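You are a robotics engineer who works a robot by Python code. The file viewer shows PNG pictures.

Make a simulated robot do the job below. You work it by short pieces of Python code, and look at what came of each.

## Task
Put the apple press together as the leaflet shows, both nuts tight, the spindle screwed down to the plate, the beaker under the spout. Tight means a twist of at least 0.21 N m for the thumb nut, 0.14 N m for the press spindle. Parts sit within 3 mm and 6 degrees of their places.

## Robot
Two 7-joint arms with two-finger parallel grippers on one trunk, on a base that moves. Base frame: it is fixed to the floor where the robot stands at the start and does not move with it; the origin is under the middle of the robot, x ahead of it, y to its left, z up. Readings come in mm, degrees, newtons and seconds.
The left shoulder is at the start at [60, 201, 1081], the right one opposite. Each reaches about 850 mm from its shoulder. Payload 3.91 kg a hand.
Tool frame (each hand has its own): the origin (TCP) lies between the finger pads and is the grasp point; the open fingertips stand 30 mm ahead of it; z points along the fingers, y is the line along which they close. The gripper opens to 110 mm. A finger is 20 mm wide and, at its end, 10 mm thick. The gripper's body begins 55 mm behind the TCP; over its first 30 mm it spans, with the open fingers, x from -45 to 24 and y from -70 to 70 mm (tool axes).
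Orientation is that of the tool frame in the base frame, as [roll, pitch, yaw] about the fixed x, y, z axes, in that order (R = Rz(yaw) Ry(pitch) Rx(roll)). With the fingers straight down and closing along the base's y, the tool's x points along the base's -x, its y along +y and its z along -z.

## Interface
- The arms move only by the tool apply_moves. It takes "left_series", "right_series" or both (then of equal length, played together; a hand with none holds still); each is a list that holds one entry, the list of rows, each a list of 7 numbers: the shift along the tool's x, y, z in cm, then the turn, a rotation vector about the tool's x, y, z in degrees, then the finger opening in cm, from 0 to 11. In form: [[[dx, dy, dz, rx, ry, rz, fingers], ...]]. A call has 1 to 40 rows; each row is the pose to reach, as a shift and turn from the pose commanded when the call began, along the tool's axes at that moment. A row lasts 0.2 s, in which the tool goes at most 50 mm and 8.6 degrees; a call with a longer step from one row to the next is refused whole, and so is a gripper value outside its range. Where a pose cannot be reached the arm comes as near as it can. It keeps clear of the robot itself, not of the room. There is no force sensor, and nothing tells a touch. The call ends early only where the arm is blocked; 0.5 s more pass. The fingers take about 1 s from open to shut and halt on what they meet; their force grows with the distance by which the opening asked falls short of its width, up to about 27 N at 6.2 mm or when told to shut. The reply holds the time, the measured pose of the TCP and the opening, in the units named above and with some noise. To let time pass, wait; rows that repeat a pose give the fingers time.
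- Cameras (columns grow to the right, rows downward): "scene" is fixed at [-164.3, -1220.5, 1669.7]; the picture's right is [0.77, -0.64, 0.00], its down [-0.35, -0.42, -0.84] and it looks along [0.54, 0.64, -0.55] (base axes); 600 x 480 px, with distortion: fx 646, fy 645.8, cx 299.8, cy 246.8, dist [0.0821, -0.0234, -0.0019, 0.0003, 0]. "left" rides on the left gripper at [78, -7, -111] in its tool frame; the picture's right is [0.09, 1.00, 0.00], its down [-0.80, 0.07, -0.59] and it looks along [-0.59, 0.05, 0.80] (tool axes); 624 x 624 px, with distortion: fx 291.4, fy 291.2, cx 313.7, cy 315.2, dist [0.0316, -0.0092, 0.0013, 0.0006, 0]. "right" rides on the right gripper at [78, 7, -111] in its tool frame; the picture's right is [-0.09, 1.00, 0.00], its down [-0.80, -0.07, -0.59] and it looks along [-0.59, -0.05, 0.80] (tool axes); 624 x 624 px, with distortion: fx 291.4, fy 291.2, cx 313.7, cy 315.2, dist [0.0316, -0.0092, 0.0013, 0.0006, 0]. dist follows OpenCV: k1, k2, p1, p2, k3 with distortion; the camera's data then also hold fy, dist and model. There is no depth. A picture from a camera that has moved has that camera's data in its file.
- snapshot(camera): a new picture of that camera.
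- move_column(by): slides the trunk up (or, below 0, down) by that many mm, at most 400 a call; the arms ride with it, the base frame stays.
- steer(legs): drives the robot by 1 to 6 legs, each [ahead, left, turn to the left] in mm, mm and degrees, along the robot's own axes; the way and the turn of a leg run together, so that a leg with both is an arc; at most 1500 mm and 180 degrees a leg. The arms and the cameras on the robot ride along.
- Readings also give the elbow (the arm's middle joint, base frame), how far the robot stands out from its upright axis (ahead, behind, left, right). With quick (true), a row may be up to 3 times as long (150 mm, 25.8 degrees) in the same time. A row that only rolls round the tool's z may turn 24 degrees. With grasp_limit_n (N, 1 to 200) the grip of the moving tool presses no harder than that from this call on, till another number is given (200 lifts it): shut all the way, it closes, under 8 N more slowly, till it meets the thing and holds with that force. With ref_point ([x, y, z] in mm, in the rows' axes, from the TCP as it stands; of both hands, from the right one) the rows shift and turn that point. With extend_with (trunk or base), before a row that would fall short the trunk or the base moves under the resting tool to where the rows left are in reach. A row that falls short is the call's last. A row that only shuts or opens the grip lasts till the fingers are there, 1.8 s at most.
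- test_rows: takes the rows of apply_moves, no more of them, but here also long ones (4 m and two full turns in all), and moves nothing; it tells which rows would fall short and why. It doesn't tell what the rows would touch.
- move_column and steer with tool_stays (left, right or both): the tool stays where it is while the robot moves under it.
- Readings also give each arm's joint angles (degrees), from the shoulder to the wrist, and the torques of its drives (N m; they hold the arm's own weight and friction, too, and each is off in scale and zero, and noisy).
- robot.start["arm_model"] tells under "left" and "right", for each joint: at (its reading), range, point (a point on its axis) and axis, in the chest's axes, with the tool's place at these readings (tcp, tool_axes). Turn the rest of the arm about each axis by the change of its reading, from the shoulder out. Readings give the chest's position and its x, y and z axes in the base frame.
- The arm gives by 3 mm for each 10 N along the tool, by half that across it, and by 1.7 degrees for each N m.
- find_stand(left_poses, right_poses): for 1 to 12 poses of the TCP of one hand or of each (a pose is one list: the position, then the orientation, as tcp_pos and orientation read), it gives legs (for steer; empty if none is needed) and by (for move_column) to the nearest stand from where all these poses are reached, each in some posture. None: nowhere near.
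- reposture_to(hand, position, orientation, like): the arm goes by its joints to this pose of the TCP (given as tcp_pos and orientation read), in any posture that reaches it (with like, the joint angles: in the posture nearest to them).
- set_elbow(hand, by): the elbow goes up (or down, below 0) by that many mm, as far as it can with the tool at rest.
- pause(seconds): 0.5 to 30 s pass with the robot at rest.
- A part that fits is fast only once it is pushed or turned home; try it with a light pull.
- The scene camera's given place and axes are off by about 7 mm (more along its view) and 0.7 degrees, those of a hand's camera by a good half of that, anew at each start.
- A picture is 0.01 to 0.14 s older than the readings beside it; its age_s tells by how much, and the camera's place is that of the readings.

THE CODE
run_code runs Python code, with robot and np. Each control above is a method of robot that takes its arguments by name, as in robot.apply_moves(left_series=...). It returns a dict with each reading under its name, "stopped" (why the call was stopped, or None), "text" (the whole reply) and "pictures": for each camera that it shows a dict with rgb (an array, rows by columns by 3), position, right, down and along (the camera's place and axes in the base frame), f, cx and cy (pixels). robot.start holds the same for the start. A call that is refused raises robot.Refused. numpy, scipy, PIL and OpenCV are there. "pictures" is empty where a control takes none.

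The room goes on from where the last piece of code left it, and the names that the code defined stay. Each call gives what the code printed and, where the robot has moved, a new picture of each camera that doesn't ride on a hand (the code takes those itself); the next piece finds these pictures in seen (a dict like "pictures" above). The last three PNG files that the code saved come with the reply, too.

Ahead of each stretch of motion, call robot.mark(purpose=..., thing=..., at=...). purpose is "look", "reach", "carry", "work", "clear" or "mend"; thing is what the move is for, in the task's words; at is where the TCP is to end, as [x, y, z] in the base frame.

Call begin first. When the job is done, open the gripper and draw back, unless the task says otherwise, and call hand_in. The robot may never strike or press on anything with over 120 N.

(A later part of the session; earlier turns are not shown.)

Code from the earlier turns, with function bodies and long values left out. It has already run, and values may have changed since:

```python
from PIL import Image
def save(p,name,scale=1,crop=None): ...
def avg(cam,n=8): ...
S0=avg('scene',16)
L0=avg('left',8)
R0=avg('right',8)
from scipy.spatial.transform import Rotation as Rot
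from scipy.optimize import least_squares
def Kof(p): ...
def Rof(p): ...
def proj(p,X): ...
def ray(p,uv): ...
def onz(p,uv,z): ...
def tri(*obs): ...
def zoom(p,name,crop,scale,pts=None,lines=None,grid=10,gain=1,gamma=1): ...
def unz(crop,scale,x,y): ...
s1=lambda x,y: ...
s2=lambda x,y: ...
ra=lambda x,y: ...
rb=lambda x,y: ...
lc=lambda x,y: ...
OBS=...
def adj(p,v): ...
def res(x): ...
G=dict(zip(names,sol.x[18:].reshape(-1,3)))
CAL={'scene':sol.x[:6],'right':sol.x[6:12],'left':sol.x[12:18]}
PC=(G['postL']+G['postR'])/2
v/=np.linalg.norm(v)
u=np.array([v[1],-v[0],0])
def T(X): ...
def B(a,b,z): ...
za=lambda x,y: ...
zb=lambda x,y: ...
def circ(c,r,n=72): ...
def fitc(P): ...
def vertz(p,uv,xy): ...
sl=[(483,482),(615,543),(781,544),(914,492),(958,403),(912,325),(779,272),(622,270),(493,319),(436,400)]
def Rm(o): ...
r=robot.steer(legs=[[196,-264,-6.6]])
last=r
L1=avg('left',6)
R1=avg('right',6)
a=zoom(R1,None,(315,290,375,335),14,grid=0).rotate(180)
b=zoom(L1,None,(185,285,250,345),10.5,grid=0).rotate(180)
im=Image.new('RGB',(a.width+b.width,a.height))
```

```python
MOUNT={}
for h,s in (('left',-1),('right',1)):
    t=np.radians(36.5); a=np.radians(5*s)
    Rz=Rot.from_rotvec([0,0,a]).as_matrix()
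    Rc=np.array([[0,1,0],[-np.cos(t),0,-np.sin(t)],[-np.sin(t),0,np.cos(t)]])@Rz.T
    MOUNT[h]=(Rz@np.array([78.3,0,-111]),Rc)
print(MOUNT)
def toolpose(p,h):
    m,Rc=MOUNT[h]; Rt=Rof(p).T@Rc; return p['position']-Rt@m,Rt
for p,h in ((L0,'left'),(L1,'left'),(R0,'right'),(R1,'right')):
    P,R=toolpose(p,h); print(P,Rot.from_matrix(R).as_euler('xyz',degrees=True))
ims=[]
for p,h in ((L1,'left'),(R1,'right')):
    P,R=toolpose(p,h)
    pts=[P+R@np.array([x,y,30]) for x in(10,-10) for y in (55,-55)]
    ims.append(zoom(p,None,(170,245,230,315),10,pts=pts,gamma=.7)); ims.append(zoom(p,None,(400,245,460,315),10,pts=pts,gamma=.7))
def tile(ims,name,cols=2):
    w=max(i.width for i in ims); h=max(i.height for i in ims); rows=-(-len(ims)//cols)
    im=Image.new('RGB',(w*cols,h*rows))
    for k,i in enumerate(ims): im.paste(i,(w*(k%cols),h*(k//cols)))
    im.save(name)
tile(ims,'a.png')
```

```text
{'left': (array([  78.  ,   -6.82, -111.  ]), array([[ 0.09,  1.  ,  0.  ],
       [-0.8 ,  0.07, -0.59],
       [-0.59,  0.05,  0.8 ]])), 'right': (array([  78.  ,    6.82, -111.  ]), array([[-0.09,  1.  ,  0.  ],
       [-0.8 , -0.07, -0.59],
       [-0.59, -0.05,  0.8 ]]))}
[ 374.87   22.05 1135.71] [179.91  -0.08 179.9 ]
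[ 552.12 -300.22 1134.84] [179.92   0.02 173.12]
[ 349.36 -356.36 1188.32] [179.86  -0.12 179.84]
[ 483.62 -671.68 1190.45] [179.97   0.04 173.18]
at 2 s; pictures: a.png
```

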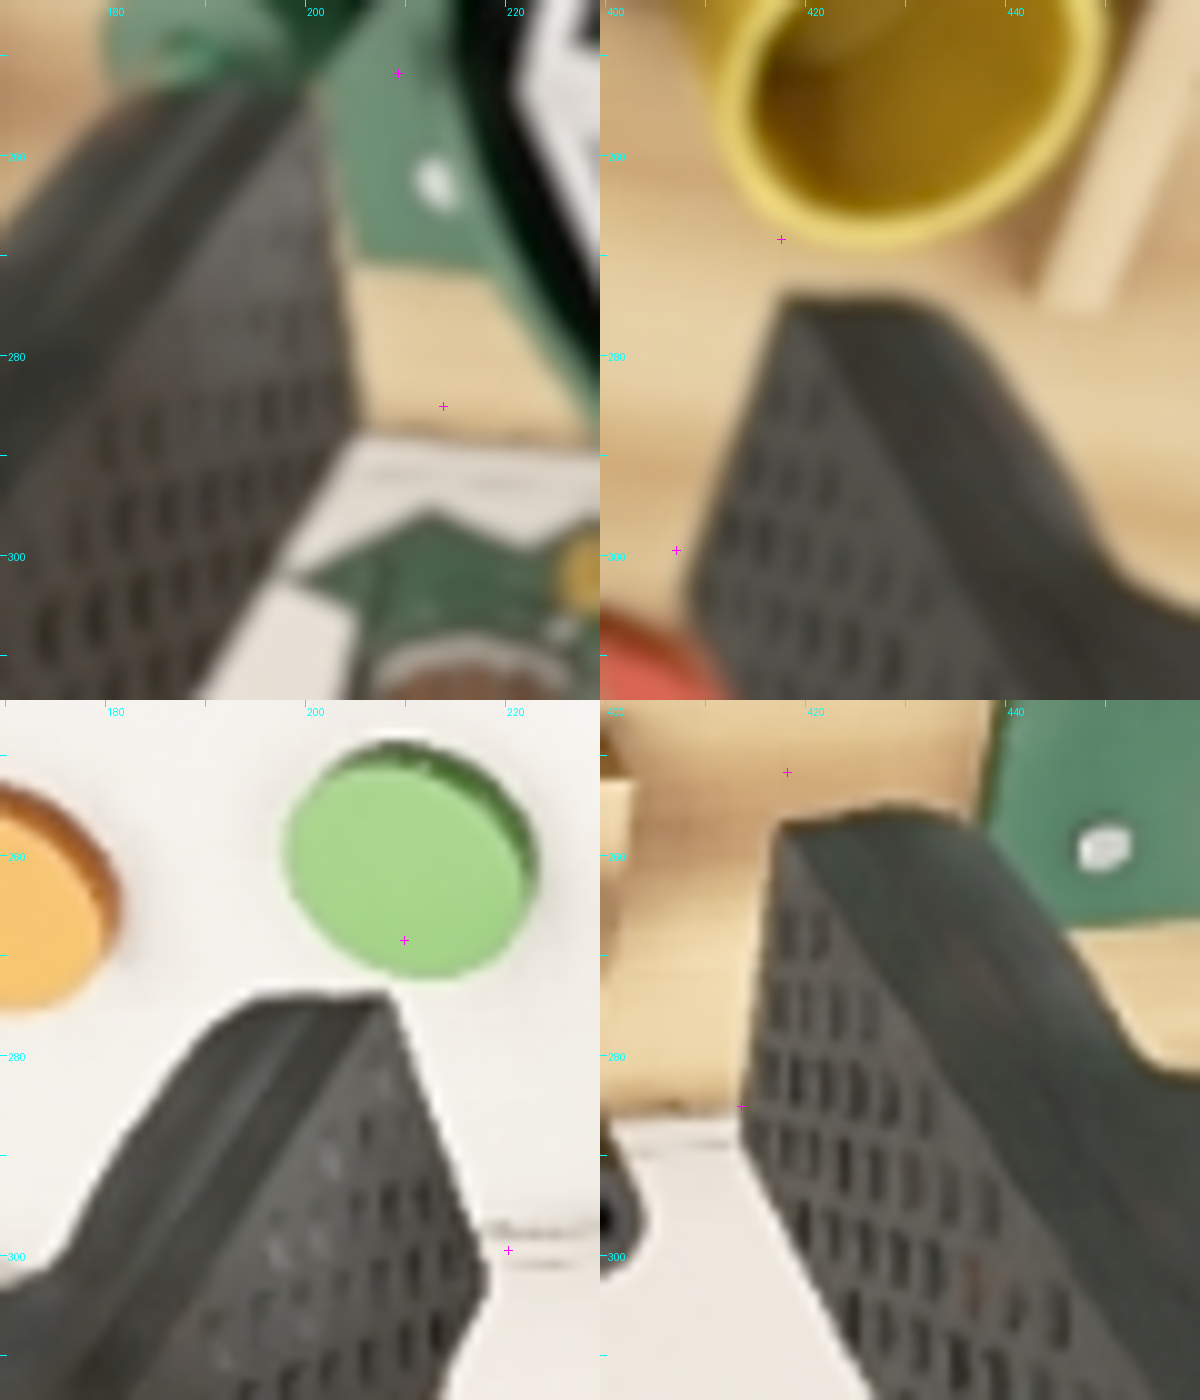

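```python
VIEW={'S':(S0,'scene'),'R':(R0,'right'),'L':(L0,'left'),'L1':(L1,'left'),'R1':(R1,'right')}
def add(view,crop,scale,d):
    for k,(x,y) in d.items(): OBS.setdefault(k,{})[view]=unz(crop,scale,x,y)
add('L1',(180,80),5,{'tabR':(415,45),'tabL':(750,80),'boltFR':(117,479),'boltFL':(994,562),'boltBL':(907,975),'baseFL':(1076,491),'baseFR':(42,391),'topL':(1117,1297),
 'slot0':(532,628),'slot1':(358,668),'slot2':(271,797),'slot3':(281,946),'slot4':(378,1062),'slot5':(520,1112),'slot6':(660,1081),'slot7':(760,983),'slot8':(781,842),'slot9':(696,699)})
add('L1',(390,80),4,{'bhR':(248,143),'boss':(636,201),'knob':(773,582),'nutL':(654,845),'beaker':(164,688)})
add('L1',(0,55),4.5,{'nutR':(708,731),'sl1':(411,1068),'sl2':(142,1050),'f1':(193,214),'b1':(333,576),'b2':(84,553)})
add('R1',(220,100),5,{'f5':(92,336),'f4':(317,312),'f3':(544,288),'f2':(774,262),'f1':(1014,234),'b5':(159,619),'b4':(358,601),'b3':(559,581),'b2':(765,560),'b1':(978,539),'nutR':(963,637),'sl1':(885,986),'sl2':(653,1003),'sp':(321,984)})
add('R1',(420,75),5,{'tabR':(612,94),'tabL':(940,51),'boltFR':(230,537),'boltBR':(152,924),'baseFR':(170,471),'topR':(674,1137),'slot0':(900,575),'slot1':(721,642),'slot2':(579,773),'slot3':(526,911),'slot5':(694,1028),'slot6':(847,978)})
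add('S',(235,195),9,{'slot%d'%i:s for i,s in enumerate(sl)}); add('S',(235,195),9,{'boltBR':(1201,880)})
add('S',(255,145),11,{'topR':(1018,665),'topL':(302,197)})
add('S',(290,260),6,{'f1':(200,317),'b1':(375,241),'b2':(482,331),'b3':(600,422),'sl1':(713,100),'sl2':(866,206),'sp':(1110,457)})
add('R',(30,200),5,{'nutR':(1063,570)}); add('R',(250,200),4,{'baseFR':(69,311),'slot1':(278,501),'slot2':(226,560),'slot3':(230,624),'slot9':(453,503),'slot8':(497,563)})
del OBS['boltBL']
FING={'left':[((10,-55),(200.5,253.0)),((-10,-55),(205.9,287.0)),((10,55),(417.7,273.8)),((-10,55),(408.1,304.0))],
      'right':[((10,-55),(208.5,273.7)),((-10,-55),(218.4,302.7)),((10,55),(417.2,256.7)),((-10,55),(413.5,288.5))]}
def toolcam(h):
    p=dict(L0 if h=='left' else R0); m,Rc=MOUNT[h]; p['position']=m; p['right'],p['down'],p['along']=Rc; return p
SAMEZ=[('bhL','bhR'),('tabL','tabR'),('postL','postR'),('boltFL','boltFR'),('boltBR','boltFR'),('topL','topR'),('baseFL','baseFR'),('sl1','sl2'),('nutL','nutR')]+[('slot0','slot%d'%i) for i in range(1,10)]+[('f1',a+str(i)) for a in 'fb' for i in range(1,6) if a+str(i)!='f1']
def BA(verbose=True):
    global G,CAL,VADJ,FP
    names=[k for k in OBS if len(OBS[k])>1]; vs=list(VIEW); nv=len(vs)
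    X0=np.array([tri(*[(VIEW[c][0],uv) for c,uv in OBS[k].items()])[0] for k in names])
    byv={c:[(i,OBS[k][c]) for i,k in enumerate(names) if c in OBS[k]] for c in vs}
    def un(x): return dict(zip(['scene','right','left'],x[:18].reshape(3,6))),x[18:21],x[21:21+6*nv].reshape(-1,6),x[21+6*nv:].reshape(-1,3)
    def res(x,det=False):
        cal,fp,vn,X=un(x); r=[]; D={}
        for c,n in zip(vs,vn):
            p=adj(adj(VIEW[c][0],cal[VIEW[c][1]]),n); 
            if byv[c]:
                e=proj(p,X[[i for i,_ in byv[c]]])-np.array([uv for _,uv in byv[c]]); r+=list(e.ravel()/.35)
                D[c]={names[i]:ee for (i,_),ee in zip(byv[c],e)}
            r+=list(n/([.6]*3+[.08]*3 if c!='S' else .01))
        r+=list(cal['scene']/[4,4,7,.4,.4,.4])
        for h in ('left','right'):
            r+=list(cal[h]/[2.3,2.3,3,.25,.25,.25])
            e=proj(adj(toolcam(h),cal[h]),[(a/10*(10+fp[0]),b/55*(55+fp[1]),30+fp[2]) for (a,b),_ in FING[h]])-np.array([uv for _,uv in FING[h]]); r+=list(e.ravel()/.5); D[h]=dict(enumerate(e))
        r+=list(fp/[1,.7,1.5])
        g=dict(zip(names,X))
        for a,b in SAMEZ: r.append((g[a][2]-g[b][2])/.3)
        for a,b in (('postL','topL'),('postR','topR')): r+=list((g[a]-g[b])[:2]/.3)
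        return D if det else np.array(r)
    sol=least_squares(res,np.r_[np.zeros(21+6*nv),X0.ravel()],loss='soft_l1',f_scale=2)
    CAL,FP,vn,X=un(sol.x); G=dict(zip(names,X)); VADJ={c:adj(adj(VIEW[c][0],CAL[VIEW[c][1]]),n) for c,n in zip(vs,vn)}
    if verbose:
        print('cost',sol.cost,len(sol.fun),'FP',FP); print(CAL); print(dict(zip(vs,vn)))
        for c,d in res(sol.x,True).items():
            for k,e in d.items():
                if np.abs(e).max()>.8: print(' out',c,k,e)
def setframe():
    global PC,u,v,YAW
    PC=np.mean([G['slot%d'%i] for i in range(10)],0)
    v=G['topL']-G['topR']+G['boltFL']-G['boltFR']; v[2]=0; v/=np.linalg.norm(v); u=np.array([v[1],-v[0],0]); YAW=np.degrees(np.arctan2(u[1],u[0])); print(PC,YAW)
BA(); setframe()
for k in G: print(k,T(G[k]))
```

```text
cost 75.1824759825351 362 FP [-0.41  0.43 -1.42]
{'scene': array([ -3.94,   4.81, -11.02,  -0.06,  -0.73,  -0.5 ]), 'right': array([ 2.23, -1.41, -1.25, -0.  ,  0.5 ,  0.16]), 'left': array([ 2.75, -0.88,  4.35, -0.25,  0.17,  0.65])}
{'S': array([-0.,  0., -0., -0., -0., -0.]), 'R': array([-0.22, -0.13, -0.21,  0.01,  0.  , -0.01]), 'L': array([-0.29, -0.14, -0.31,  0.01,  0.05, -0.06]), 'L1': array([ 0.34,  1.1 ,  0.05,  0.  , -0.03,  0.07]), 'R1': array([ 0.2 , -0.51,  0.5 , -0.04,  0.03,  0.07])}
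 out R slot3 [-1.47 -0.31]
 out R1 tabL [-0.81 -0.07]
[ 633.06 -337.55  909.23] -6.379564970786257
bhL [-146.82  417.39  814.01]
bhR [-157.89  187.19  813.97]
boss [-153.01  302.57  823.6 ]
knob [-52.42 396.99 841.76]
nutL [ 65.86 444.57 813.06]
beaker [ -0.62 203.15 850.16]
boltFL [-65.07 120.17 810.37]
boltFR [ -64.66 -120.8   810.37]
tabL [-164.89   40.16  801.28]
tabR [-164.3   -39.88  801.19]
baseFL [-83.62 139.65 804.19]
seat [-128.86    0.24  806.64]
f2 [-134.29 -276.95  911.96]
f3 [-134.19 -330.29  911.9 ]
f4 [-134.42 -384.65  912.04]
f5 [-134.38 -439.74  912.05]
b4 [ -65.88 -384.63  911.89]
b5 [ -65.97 -439.09  911.95]
blue [ -55.37 -557.83  830.77]
slot0 [-63.74  -0.11 909.21]
postR [  -1.43 -115.79  910.54]
postL [ -1.   114.92 910.56]
baseFR [ -83.32 -139.41  804.14]
topL [  -1.05  114.95 1049.79]
slot1 [-52.18 -38.26 909.41]
slot2 [-19.8  -60.47 909.32]
slot3 [ 20.01 -60.83 909.23]
slot4 [ 51.94 -37.63 909.33]
slot5 [ 64.78   0.32 909.15]
slot6 [ 51.54  37.51 909.1 ]
slot7 [ 19.28  61.15 909.25]
slot8 [-19.6   61.01 909.18]
slot9 [-52.24  37.31 909.15]
nutR [  -2.17 -194.73  813.02]
sl1 [  60.38 -240.56  926.82]
sl2 [  60.49 -310.88  926.93]
f1 [-134.68 -222.57  911.93]
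b1 [ -66.26 -222.53  911.74]
b2 [ -66.34 -276.87  911.78]
b3 [ -65.92 -330.94  912.03]
sp [  61.63 -416.48  898.54]
boltBR [  65.9  -120.55  810.33]
topR [  -1.46 -115.73 1049.79]
at 2 s; pictures: none, as the robot has not moved
```

```python
from scipy.spatial.transform import Slerp
def Rdown(psi=0): return Rm([180,0,180+YAW+psi])      # psi: turn about base z from the home orientation
def meas(r,h): return np.array(r[h+'_tcp_pos'],float),Rm(r[h+'_orientation'])
cmd={}; grip={'left':110.,'right':110.}
for h,p in (('left',L1),('right',R1)):
    P,R=toolpose(p,h); P2,R2=meas(last,h)
    cmd[h]=[(P+P2)/2,Rot.from_matrix([R,R2]).mean().as_matrix()]
LOG=[]
def plan(h,wps,vmax=42,acc=14,wmax=8,vend=None,blend=40):
    """wps: list of dict(p=,R=,g=,v=,b=). Returns dense rows (P,R,g) with rounded corners."""
    P=[cmd[h][0]]; R=[cmd[h][1]]; g=[grip[h]]; V=[]; bl=[0]
    for w in wps:
        P.append(np.array(w.get('p',P[-1]),float)); R.append(w.get('R',R[-1])); g.append(w.get('g',g[-1])); V.append(w.get('v',vmax)); bl.append(w.get('b',blend))
    n=len(wps); L=[np.linalg.norm(P[i+1]-P[i]) for i in range(n)]
    s=np.linspace(0,n,n*300+1); i=np.minimum(s.astype(int),n-1); f=s-i; Pa=np.array(P)
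    X=Pa[i]+(Pa[i+1]-Pa[i])*f[:,None]
    for k in range(1,n):
        if min(L[k-1],L[k])<1e-6 or bl[k]<=0: continue
        a=min(bl[k]/L[k-1],.5 if k>1 else .9); b=min(bl[k]/L[k],.5 if k<n-1 else .9)
        m=(s>=k-a)&(s<=k+b); t=np.where(s[m]<k,(s[m]-k+a)/a/2,.5+(s[m]-k)/b/2)[:,None]
        A=P[k]+(P[k-1]-P[k])*a; Bq=P[k]+(P[k+1]-P[k])*b
        X[m]=(1-t)**2*A+2*t*(1-t)*P[k]+t*t*Bq
    Rs=Slerp(np.arange(n+1),Rot.from_matrix(R))(s); gs=np.interp(s,np.arange(n+1),g)
    ds=np.linalg.norm(np.diff(X,axis=0),axis=1); da=np.degrees((Rs[:-1].inv()*Rs[1:]).magnitude())
    vl=np.array(V,float)[i[:-1]]
    e=np.maximum(ds,1e-6)+0*da; e=np.maximum(e,da*2.0)
    vv=np.minimum(vl*e/np.maximum(ds,1e-9),wmax*e/np.maximum(da,1e-9)); vv=np.minimum(vv,22*e/np.maximum(np.abs(np.diff(gs)),1e-9))
    vv[0]=min(vv[0],acc*.5); vv[-1]=min(vv[-1],vend or acc*.4)
    for k in range(1,len(vv)): vv[k]=min(vv[k],np.sqrt(vv[k-1]**2+2*acc*e[k]))
    for k in range(len(vv)-2,-1,-1): vv[k]=min(vv[k],np.sqrt(vv[k+1]**2+2*acc*e[k]))
    t=np.r_[0,np.cumsum(e/vv)]; N=max(1,int(np.ceil(t[-1]-1e-6))); ts=np.linspace(0,t[-1],N+1)[1:]
    ss=np.interp(ts,t,s); Ro=Slerp(np.arange(n+1),Rot.from_matrix(R))(np.clip(ss,0,n)).as_matrix()
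    return [(np.array([np.interp(q,s,X[:,j]) for j in range(3)]),Ro[k],float(np.interp(q,s,gs))) for k,q in enumerate(ss)]
def torows(h,pl):
    P0,R0_=cmd[h]
    return [[float(x) for x in np.r_[R0_.T@(P-P0)/10,np.degrees(Rot.from_matrix(R0_.T@R).as_rotvec()),np.clip(g/10,0,11)]] for P,R,g in pl]
def report(r,h):
    P,R=meas(r,h); e=np.degrees(Rot.from_matrix(R@cmd[h][1].T).as_rotvec()); d=P-cmd[h][0]
    psi=(r[h+'_orientation'][2]-YAW)%360-180
    print(f"{h} T={T(P)} psi={psi:.1f} err={np.array([d@u,d@v,d[2]])} rot={np.array([e@u,e@v,e[2]])} grip={r[h+'_grip_width']} q={r[h+'_joint angles']} tq={r[h+'_joint torques']}")
def run(left=None,right=None,quiet=False,**kw):
    global last
    pls={h:list(p) for h,p in (('left',left),('right',right)) if p is not None}
    N=max(len(p) for p in pls.values())
    for h in pls: pls[h]+= [pls[h][-1]]*(N-len(pls[h]))
    for a in range(0,N,40):
        r=robot.apply_moves(**{h+'_series':[torows(h,p[a:a+40])] for h,p in pls.items()},**kw)
        for h,p in pls.items():
            P,R,g=p[a:a+40][-1]; cmd[h]=[P.copy(),R.copy()]; grip[h]=g
        last=r; LOG.append(({h:(cmd[h][0].copy(),cmd[h][1].copy()) for h in cmd},{k:x for k,x in r.items() if k!='pictures'}))
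        if r['stopped']: print('STOPPED',r['stopped']); print(r['text']); break
    if not quiet:
        print('rows',N,'clock',r['clock'])
        for h in pls: report(r,h)
    return r
def test(**k):
    r=robot.test_rows(**{h+'_series':[torows(h,p[:40])] for h,p in k.items()}); print(r['text']); return r
def setgrip(h,g,**kw): return run(**{h:[(cmd[h][0],cmd[h][1],g)]},**kw)
def mark(purpose,thing,at): robot.mark(purpose=purpose,thing=thing,at=[float(round(x,1)) for x in at])
def cam(h,n=4): 
    p=avg(h,n); return p,adj(p,CAL[h])
print(T(cmd['left'][0]),T(cmd['right'][0]))
bk=T(G['beaker'])
pl=plan('left',[dict(p=B(-5,203,1125),R=Rdown(),g=85,b=45),dict(p=B(bk[0],bk[1],915),g=76)])
for P,R,g in pl: print(T(P),round(g))
test(left=pl)
```

```text
[ -83.49   28.08 1134.72] [-111.44 -348.73 1189.72]
[ -78.4    39.43 1134.09] 108
[ -68.09   62.4  1132.81] 105
[ -52.85   96.36 1130.93] 100
[ -36.45  132.91 1128.9 ] 95
[ -20.06  169.43 1126.46] 90
[  -6.61  198.5  1105.16] 84
[  -3.76  203.04 1065.8 ] 82
[  -2.93  203.07 1025.7 ] 81
[ -2.09 203.1  985.59] 79
[ -1.34 203.13 949.48] 77
[ -0.84 203.14 925.87] 76
[ -0.62 203.15 915.  ] 76
every row is in reach
at 2 s; pictures: scene
```

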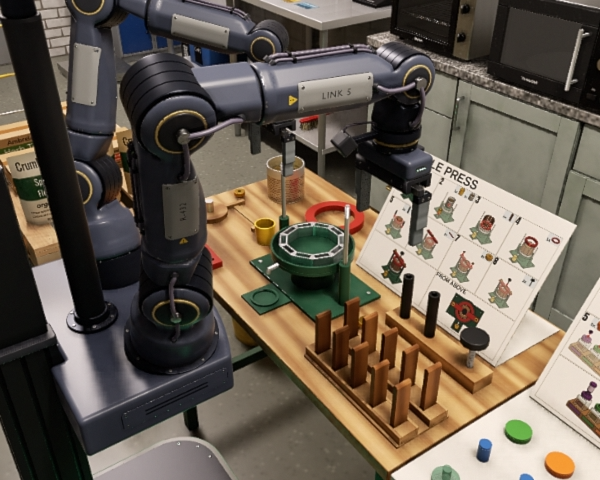

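```python
mark("reach","beaker",B(bk[0],bk[1],860))
r=run(left=pl)
L2,L2a=cam('left')
P,R=toolpose(L2,'left'); print(T(P))
zoom(L2a,'a.png',(0,0,624,400),2.2,grid=20,lines=[circ(G['beaker'],26.5)],pts=[G[k] for k in G if k not in('topL','topR')])
```

```text
rows 12 clock 5.5
left T=[ -0.59 201.83 913.1 ] psi=0.2 err=[ 0.03 -1.32 -1.9 ] rot=[-0.    0.1   0.18] grip=76.9 q=[-10.5, 35.9, -10.5, 104.7, -20.6, 42.4, 18.1] tq=[-4.45, -13.25, 1.76, -3.11, 0.17, 0.02, -0.02]
[ -1.63 203.53 915.84]
at 6 s; pictures: scene, a.png
```

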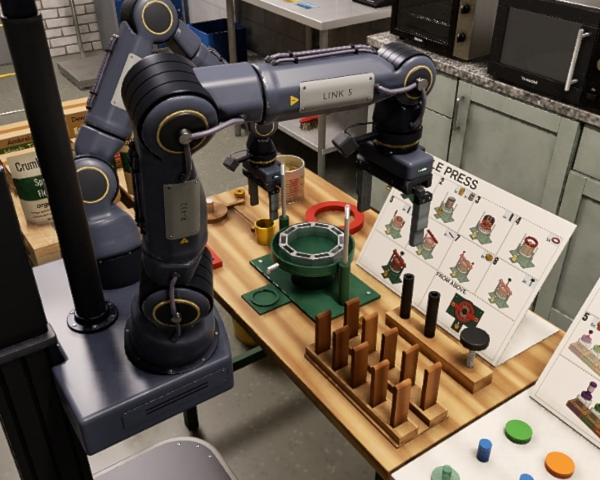

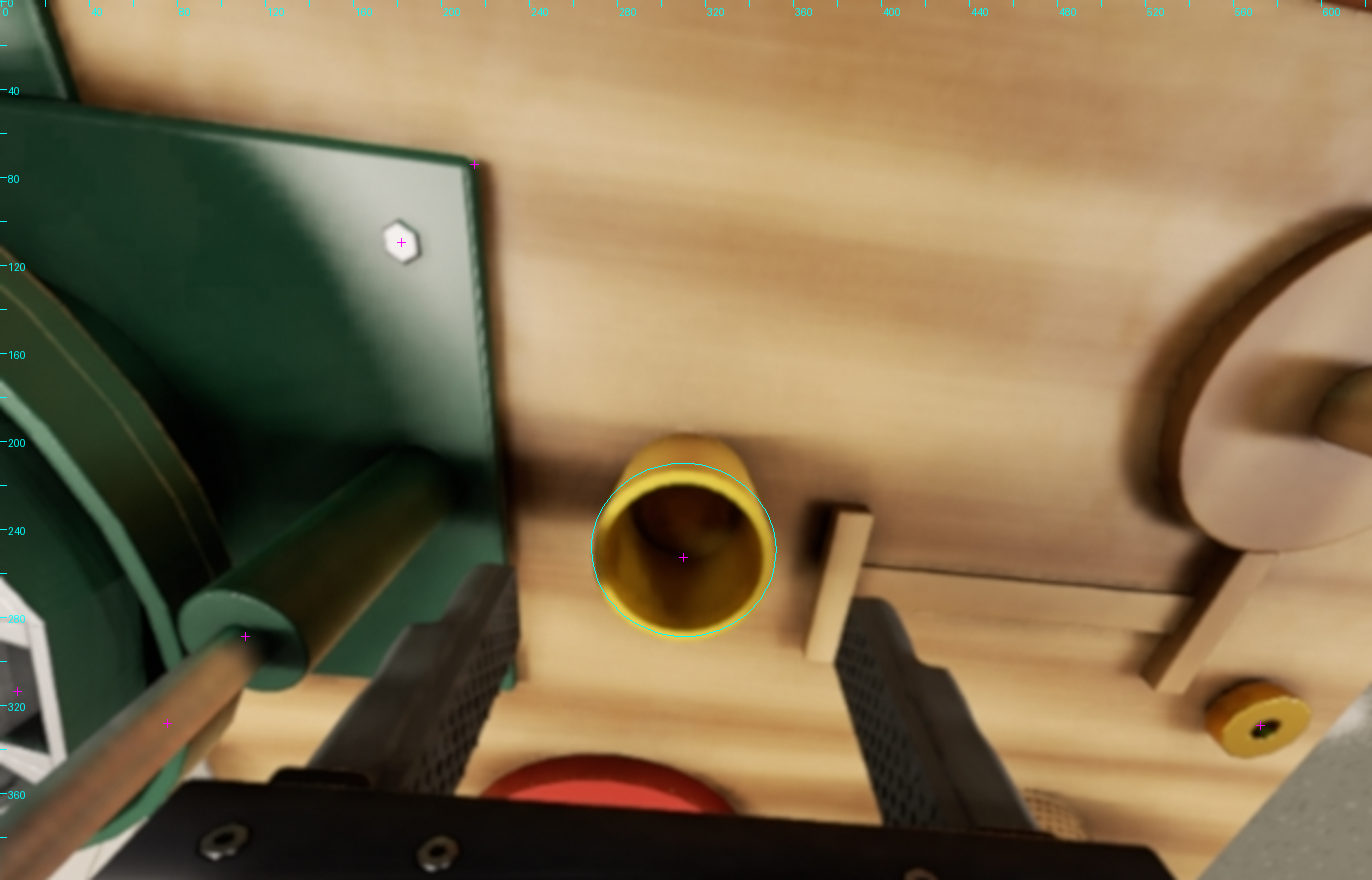

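```python
VIEW['L2']=(L2,'left'); add('L2',(0,0),2.2,{'boltFL':(401.5,241.5),'nutL':(1265,728)})
r=run(left=plan('left',[dict(p=B(0,203.1,856))],vmax=30))
r=setgrip('left',0,grasp_limit_n=18)
L3,L3a=cam('left'); print(T(toolpose(L3,'left')[0]))
zoom(L3a,'a.png',(130,130,500,400),3,grid=20,lines=[circ(G['beaker'],26.5),circ(G['beaker']*[1,1,0]+[0,0,798],23)],pts=[G['boltFL']])
```

```text
rows 4 clock 6.7
left T=[  0.05 202.41 857.5 ] psi=0.2 err=[ 0.05 -0.69  1.5 ] rot=[-0.    0.1   0.18] grip=76.9 q=[-8.6, 43.6, -11.7, 105.1, -21.7, 33.8, 18.9] tq=[-4.66, -13.78, 1.24, -2.06, 0.11, -0.07, 0.02]
rows 1 clock 8.4
left T=[  0.36 203.25 857.9 ] psi=0.2 err=[0.36 0.15 1.9 ] rot=[0.1  0.1  0.18] grip=50.9 q=[-9.0, 43.6, -12.0, 105.1, -21.8, 33.8, 19.2] tq=[-4.5, -13.13, 1.15, -2.03, 0.09, -0.01, 0.02]
[ -0.82 203.77 858.97]
at 8 s; pictures: scene, a.png
```

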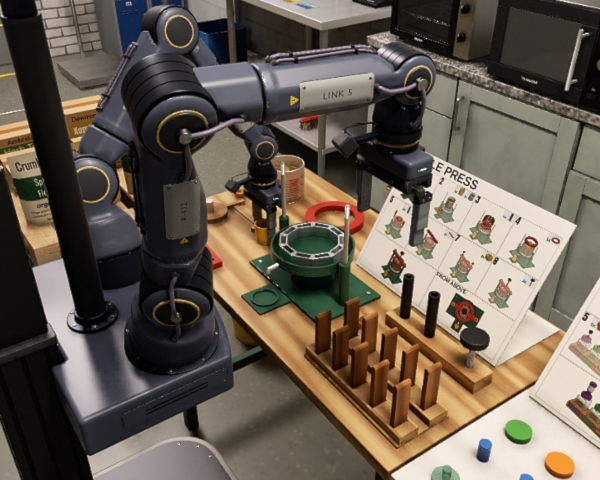

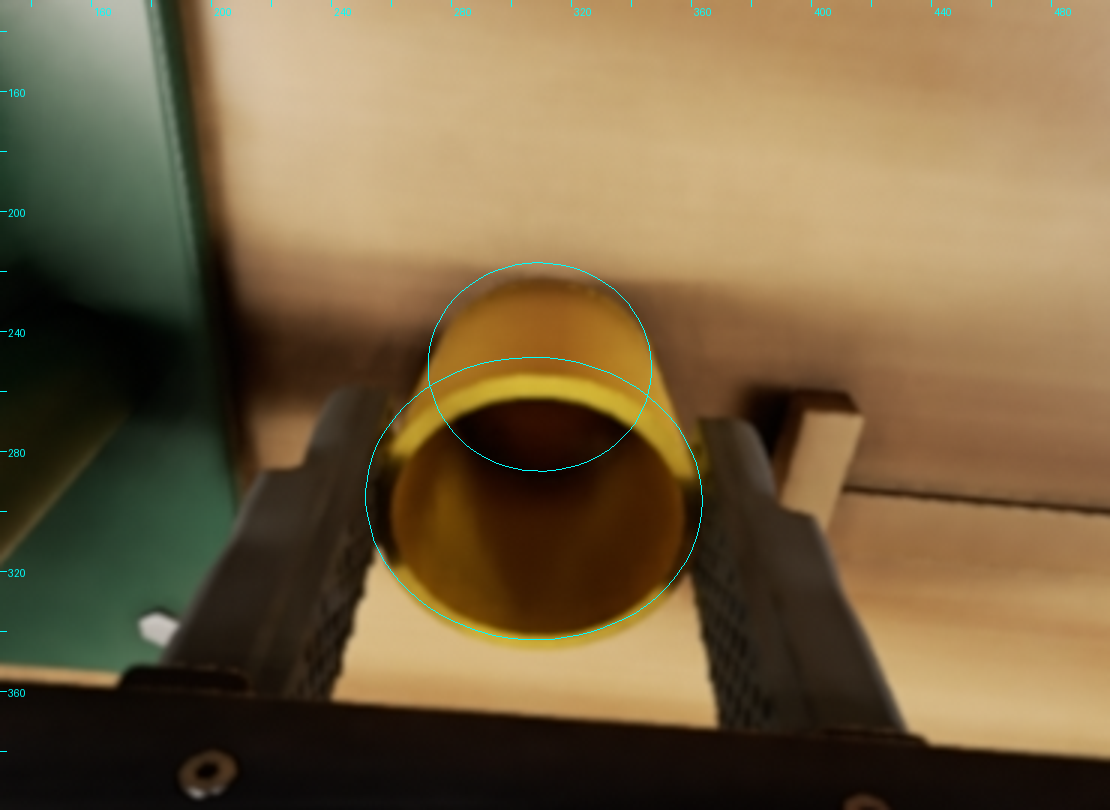

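```python
def tcam(h): return adj(toolcam(h),CAL[h])
def fitcircle(p,uvs,r=None,z=None,c0=None):
    """horizontal circle (normal z of p's frame) through image points; r or z given"""
    uvs=np.array(uvs,float)
    def f(x):
        zz=z if z is not None else x[2]; rr=r if r is not None else x[2]
        Q=onz(p,uvs,zz); return np.linalg.norm(Q[:,:2]-x[:2],axis=1)-rr
    z0=z if z is not None else c0; Q=onz(p,uvs,z0); c,rr=fitc(Q)
    s=least_squares(f,[c[0],c[1],rr if r is None else z0])
    return np.array([s.x[0],s.x[1],z if z is not None else s.x[2]]),(r if r is not None else s.x[2]),np.abs(s.fun).max()
q=lambda x,y:unz((130,130),3,x,y)
rim=[q(538,373),q(538,650),q(392,445),q(690,460),q(390,580),q(672,598)]
for rr in (25.5,26,26.5): print(fitcircle(tcam('left'),rim,r=rr,c0=6))
zg=cmd['left'][0][2]
pl=plan('left',[dict(p=B(-8,203,zg+32),b=18),dict(p=B(-135,190,zg+40),b=70),dict(p=B(-172,30,zg+36),b=30),dict(p=B(-163,0,zg+20))])
for P,R,g in pl: print(T(P),round(g))
mark("carry","beaker",B(-129,0,zg+3))
r=run(left=pl)
L4,L4a=cam('left'); print(T(toolpose(L4,'left')[0]))
zoom(L4a,'a.png',(100,130,530,400),3,grid=20,lines=[circ(G['seat'],24.3),circ(G['seat'],30)],pts=[G['tabL'],G['tabR'],G['boltFL'],G['boltFR']])
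```

```text
(array([ 0.54, -0.15,  3.96]), 25.5, np.float64(0.34337711391342296))
(array([-0.94, -0.08,  6.13]), 26, np.float64(0.35010992178709444))
(array([-2.43, -0.  ,  8.31]), 26.5, np.float64(0.35684288466970315))
[ -3.01 203.06 868.06] 0
[-16.66 202.08 887.1 ] 0
[-52.22 198.47 890.79] 0
[-90.66 192.82 893.14] 0
[-124.09  173.6   894.6 ] 0
[-144.92  140.99  894.68] 0
[-155.03  103.39  893.83] 0
[-163.81   65.42  892.89] 0
[-168.39   31.08  888.82] 0
[-165.71    9.55  880.95] 0
[-163.    0.  876.] 0
rows 11 clock 11.0
left T=[-163.49   -2.53  875.4 ] psi=-0.2 err=[-0.49 -2.53 -0.6 ] rot=[ 0.1   0.1  -0.22] grip=50.9 q=[-49.2, 46.8, -10.6, 122.3, -17.0, 25.8, 57.4] tq=[-2.78, -12.04, 0.71, -1.47, 0.14, -0.1, -0.05]
[-163.45   -0.99  876.65]
at 11 s; pictures: scene, a.png
```

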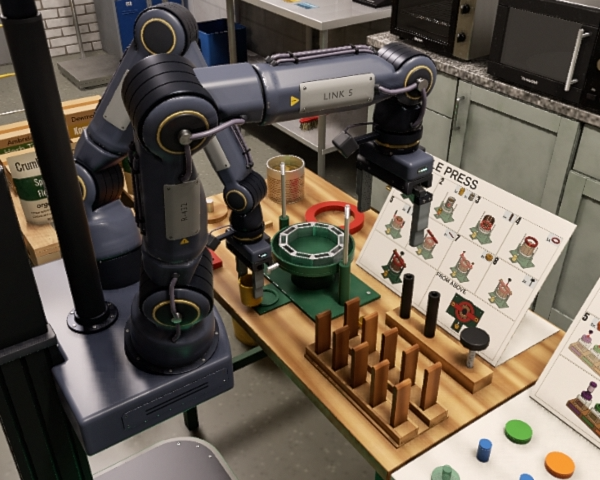

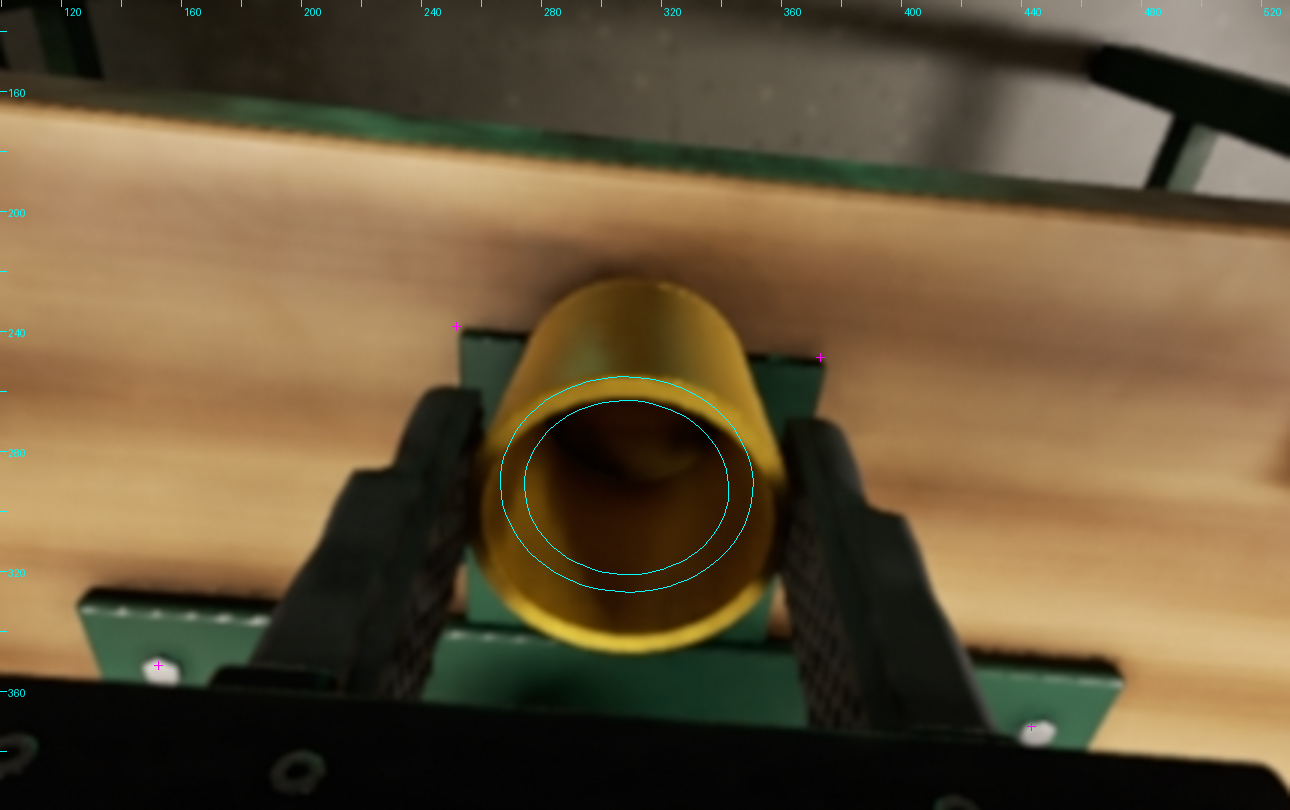

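```python
def camat(h,P,R):
    p=tcam(h); q=dict(p); q['position']=P+R@p['position']; Rn=Rof(p)@R.T; q['right'],q['down'],q['along']=Rn; return q
def pnp(h,p,XYZ,uv,sp=1.5,sr=.15,px=.4,show=True):
    P0,R0_=toolpose(p,h); P1,R1_=meas(last,h); P0=(P0+P1+cmd[h][0])/3; R0_=Rot.from_matrix([R0_,R1_]).mean().as_matrix()
    XYZ=np.array(XYZ); uv=np.array(uv)
    def f(x): return np.r_[((proj(camat(h,P0+x[:3],Rot.from_rotvec(np.radians(x[3:])).as_matrix()@R0_),XYZ)-uv)/px).ravel(),x[:3]/sp,x[3:]/sr]
    s=least_squares(f,np.zeros(6),loss='soft_l1',f_scale=2); P=P0+s.x[:3]; R=Rot.from_rotvec(np.radians(s.x[3:])).as_matrix()@R0_
    d=P-cmd[h][0]; e=np.degrees(Rot.from_matrix(R@cmd[h][1].T).as_rotvec())
    if show: print('pnp',T(P),'minus cmd',np.array([d@u,d@v,d[2]]),'rot',np.array([e@u,e@v,e[2]]),'rms px',np.sqrt(np.mean(s.fun[:-6]**2))*px)
    c=camat(h,P,R); c['rgb']=p['rgb']; return P,R,c
VIEW['L4']=(L4,'left'); d={'tabR':(459,330),'tabL':(826,363),'boltFR':(161,671),'boltFL':(1037,733)}; add('L4',(100,130),3,d)
P,R,c=pnp('left',L4,[G[k] for k in d],[OBS[k]['L4'] for k in d])
BA(); setframe()
for k in ('seat','tabL','tabR','boltFL','slot0','beaker'): print(k,T(G[k]))
P,R,c=pnp('left',L4,[G[k] for k in d],[OBS[k]['L4'] for k in d])
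print(fitcircle(tcam('left'),rim,r=26,c0=6))
seat=[unz((180,80),5,*x) for x in [(474,235),(570,120),(678,245),(590,364),(500,150),(650,170)]]
print(T(fitcircle(VADJ['L1'],seat,z=804)[0]),fitcircle(VADJ['L1'],seat,z=804))
```

```text
pnp [-163.69   -1.81  875.01] minus cmd [-0.69 -1.81 -0.99] rot [-0.    0.11 -0.16] rms px 0.2318556477563367
cost 78.5026993623254 386 FP [-0.39  0.53 -1.38]
{'scene': array([-3.87,  4.76, -9.36, -0.1 , -0.71, -0.48]), 'right': array([ 2.12, -1.51, -1.53,  0.04,  0.45,  0.16]), 'left': array([ 2.82, -0.89,  4.14, -0.25,  0.2 ,  0.69])}
{'S': array([-0.,  0., -0., -0., -0., -0.]), 'R': array([-0.11, -0.03, -0.24,  0.03,  0.01,  0.  ]), 'L': array([-0.28,  0.01, -0.38,  0.03,  0.06, -0.06]), 'L1': array([ 0.5 ,  1.36, -0.32,  0.01, -0.07,  0.04]), 'R1': array([ 0.57, -0.48,  0.49, -0.04,  0.01,  0.06]), 'L2': array([-0.18, -0.02,  0.18, -0.  ,  0.02,  0.01]), 'L4': array([-0.4 , -0.41,  0.25, -0.04,  0.04,  0.03])}
 out R slot3 [-1.44 -0.32]
 out R1 tabL [-0.83 -0.  ]
[ 632.74 -337.15  910.4 ] -6.3699933618055
seat [-128.62    0.18  807.95]
tabL [-164.55   40.12  802.64]
tabR [-164.13  -39.92  802.47]
boltFL [-64.98 119.98 812.04]
slot0 [-63.65  -0.14 910.38]
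beaker [ -0.66 202.84 851.45]
pnp [-163.26   -1.83  876.08] minus cmd [-0.62 -1.49  0.08] rot [ 0.05  0.08 -0.16] rms px 0.1188173157753709
(array([-0.82, -0.09,  5.97]), 26, np.float64(0.3559052356798915))
[-127.46   -0.34  804.  ] (array([ 506.03, -323.34,  804.  ]), np.float64(25.74097644733629), np.float64(0.706541319114752))
at 11 s; pictures: none, as the robot has not moved
```

```python
X,e=tri((VADJ['S'],zb(303,700)),(VADJ['R1'],unz((420,75),5,868,320))); print(T(X),e)
assert X[2]>868
r=run(left=plan('left',[dict(p=B(-155,1.0,869.5),b=5,v=15),dict(p=B(-128.6,1.2,869.5),b=2,v=14),dict(p=B(-128.6,1.2,859.0),v=6)]))
L5,L5a=cam('left'); print(T(toolpose(L5,'left')[0]))
S1=avg('scene',4)
zoom(L5a,'a.png',(100,130,530,400),3,grid=20,lines=[circ(G['seat'],24.3),circ(G['seat'],30)],pts=[G['tabL'],G['tabR'],G['boltFL'],G['boltFR']])
zoom(adj(S1,CAL['scene']),'b.png',(230,230,310,320),10,lines=[circ(G['seat'],30)])
```

```text
[-113.7     2.77  864.75] [array([0.2, 0.1]), array([ 0.6, -0.3])]
Traceback (most recent call last):
  File "code19", line 3, in <module>
    assert X[2]>868
           ^^^^^^^^
AssertionError
at 11 s; pictures: none, as the robot has not moved
```

```python
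ims=[]
ls=[circ(B(-116,0,866),4.5,16),circ(B(-116,0,878),4.5,16),[B(-116,0,878),B(-92,0,881)]]
for k in ('S','R1','L','R'):
    c=VADJ[k]; uu,vv=proj(c,B(-112,0,873))[0].astype(int)
    ims.append(zoom(c,None,(uu-16,vv-16,uu+16,vv+16),18,lines=ls,grid=5))
tile(ims,'a.png')
```

```text
at 11 s; pictures: a.png
```

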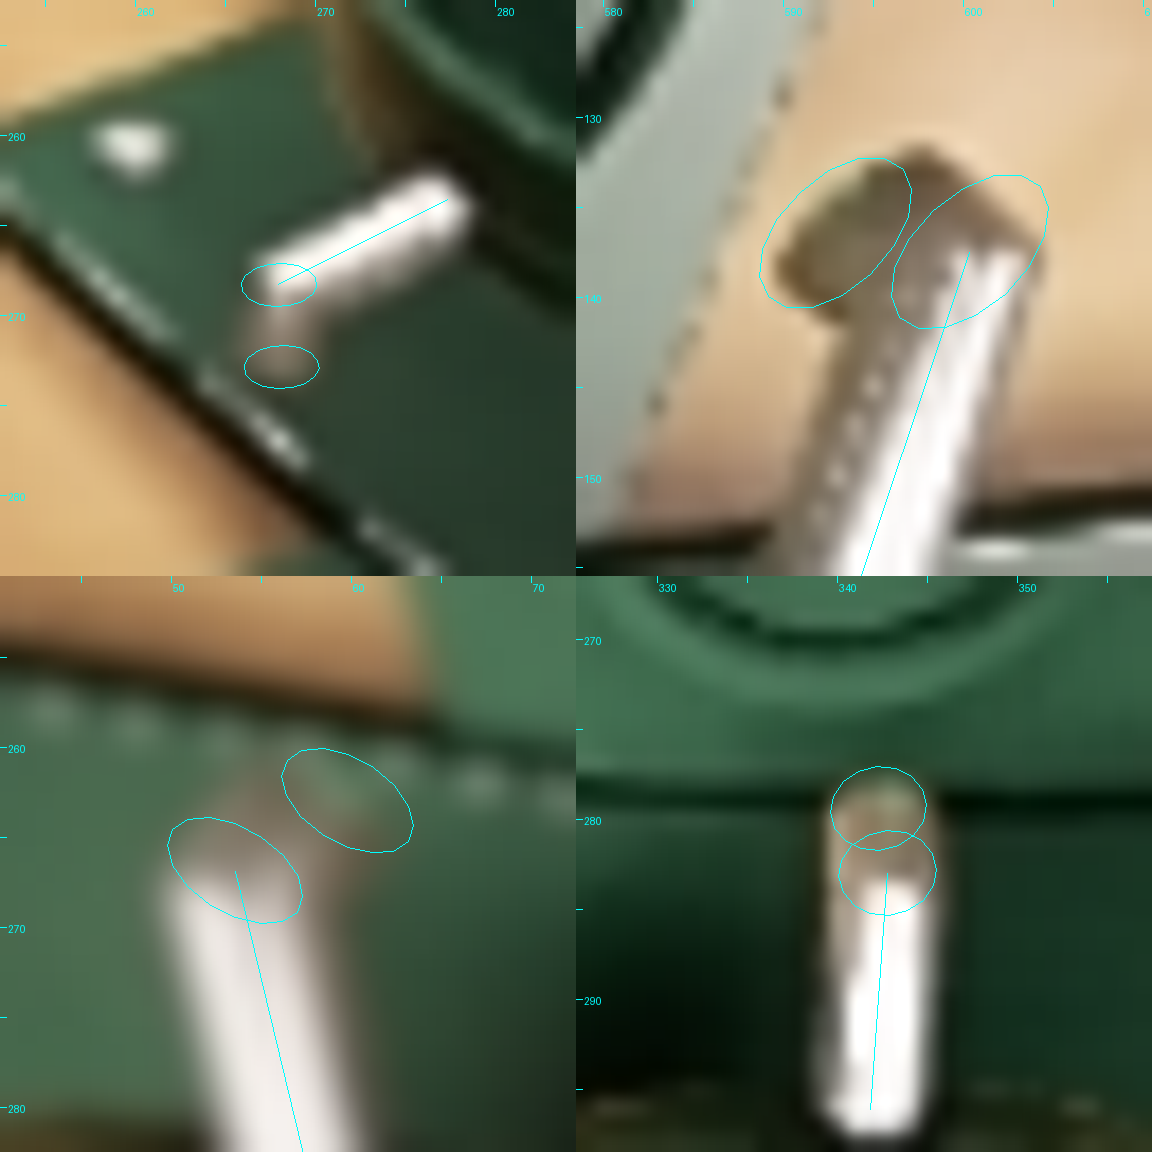

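```python
r=run(left=plan('left',[dict(p=B(-157,1.0,868.3),b=4,v=10),dict(p=B(-128.6,1.2,868.3),b=1.5,v=12),dict(p=B(-128.6,1.2,858.8),v=6)]))
L5,L5a=cam('left'); print(T(toolpose(L5,'left')[0]))
S1=avg('scene',4)
zoom(L5a,'a.png',(100,130,530,400),3,grid=20,lines=[circ(G['seat'],24.3),circ(G['seat'],30)],pts=[G['tabL'],G['tabR'],G['boltFL'],G['boltFR']])
zoom(adj(S1,CAL['scene']),'b.png',(230,230,310,320),10,lines=[circ(G['seat'],30)])
```

```text
rows 5 clock 12.4
left T=[-126.22   -1.77  865.7 ] psi=-0.2 err=[ 2.38 -2.97  6.9 ] rot=[ 0.1  -0.1  -0.22] grip=51.1 q=[-44.3, 49.7, -10.6, 117.0, -17.8, 26.9, 53.4] tq=[-3.05, -6.91, 0.3, -0.46, 0.21, -0.36, 0.08]
[-127.57    0.75  864.86]
at 12 s; pictures: scene, a.png, b.png
```

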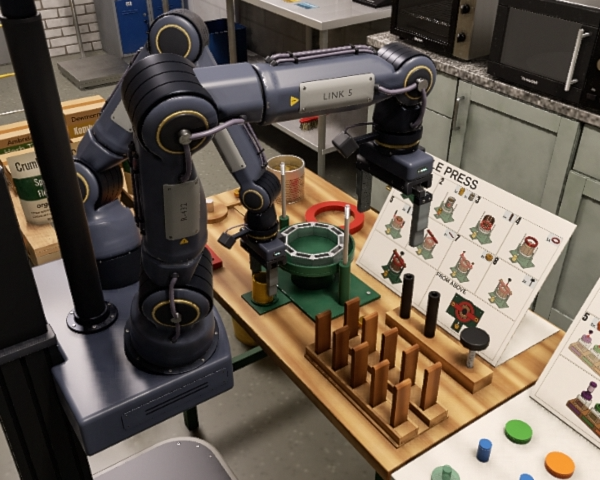

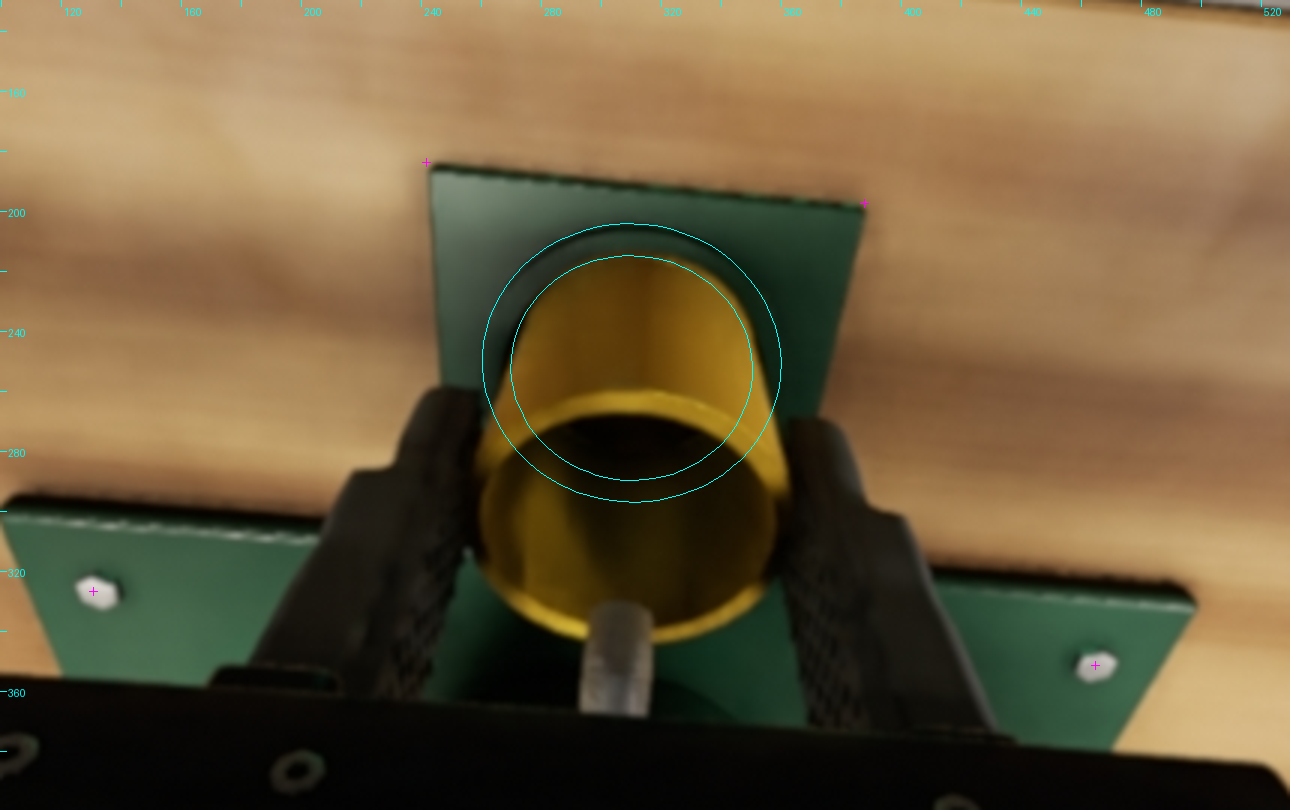

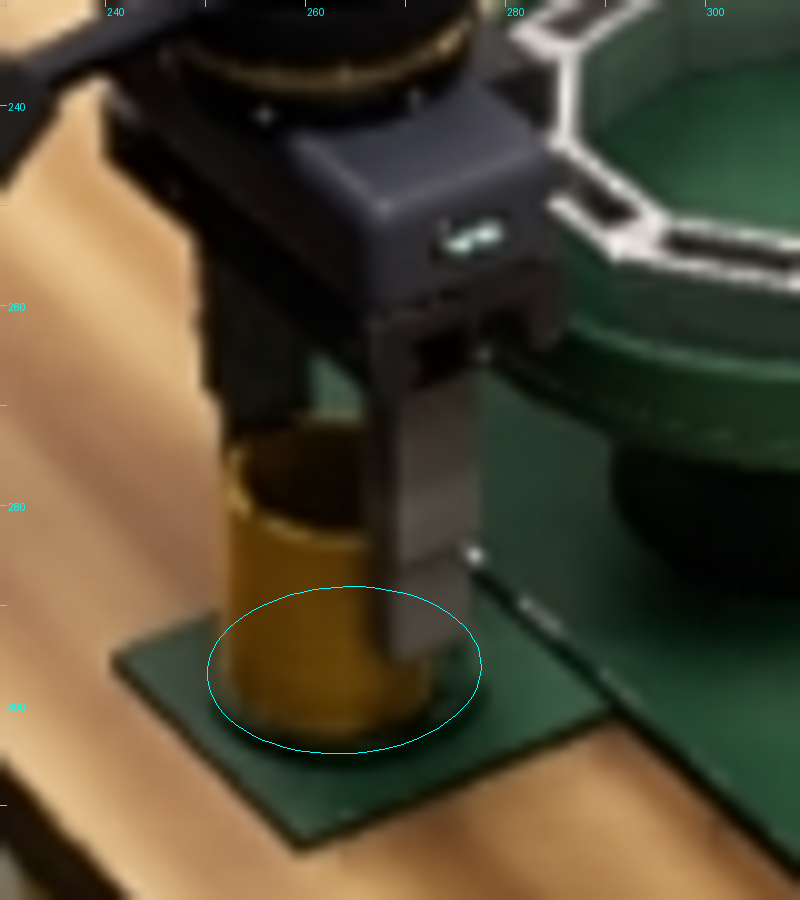

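```python
d={'tabR':(430,165),'tabL':(867,207),'boltFR':(97,593),'boltFL':(1096,666)}
P,R,c=pnp('left',L5,[G[k] for k in d],[unz((100,130),3,*d[k]) for k in d],sp=4)
zoom(c,'a.png',(240,190,380,350),8,gamma=.6)
zoom(VADJ['R1'],'b.png',(525,80,610,160),10,lines=[circ(B(-128.3,0,808),25.3),circ(B(-128.3,0,808),30.3),circ(B(-128.3,0,802.5),25.3)])
zoom(VADJ['L1'],'c.png',(255,85,335,165),10,lines=[circ(B(-128.3,0,808),25.3),circ(B(-128.3,0,808),30.3)])
```

```text
pnp [-128.15    0.14  865.18] minus cmd [ 0.45 -1.06  6.38] rot [ 0.05 -0.17 -0.22] rms px 0.13445746973864137
at 12 s; pictures: a.png, b.png, c.png
```

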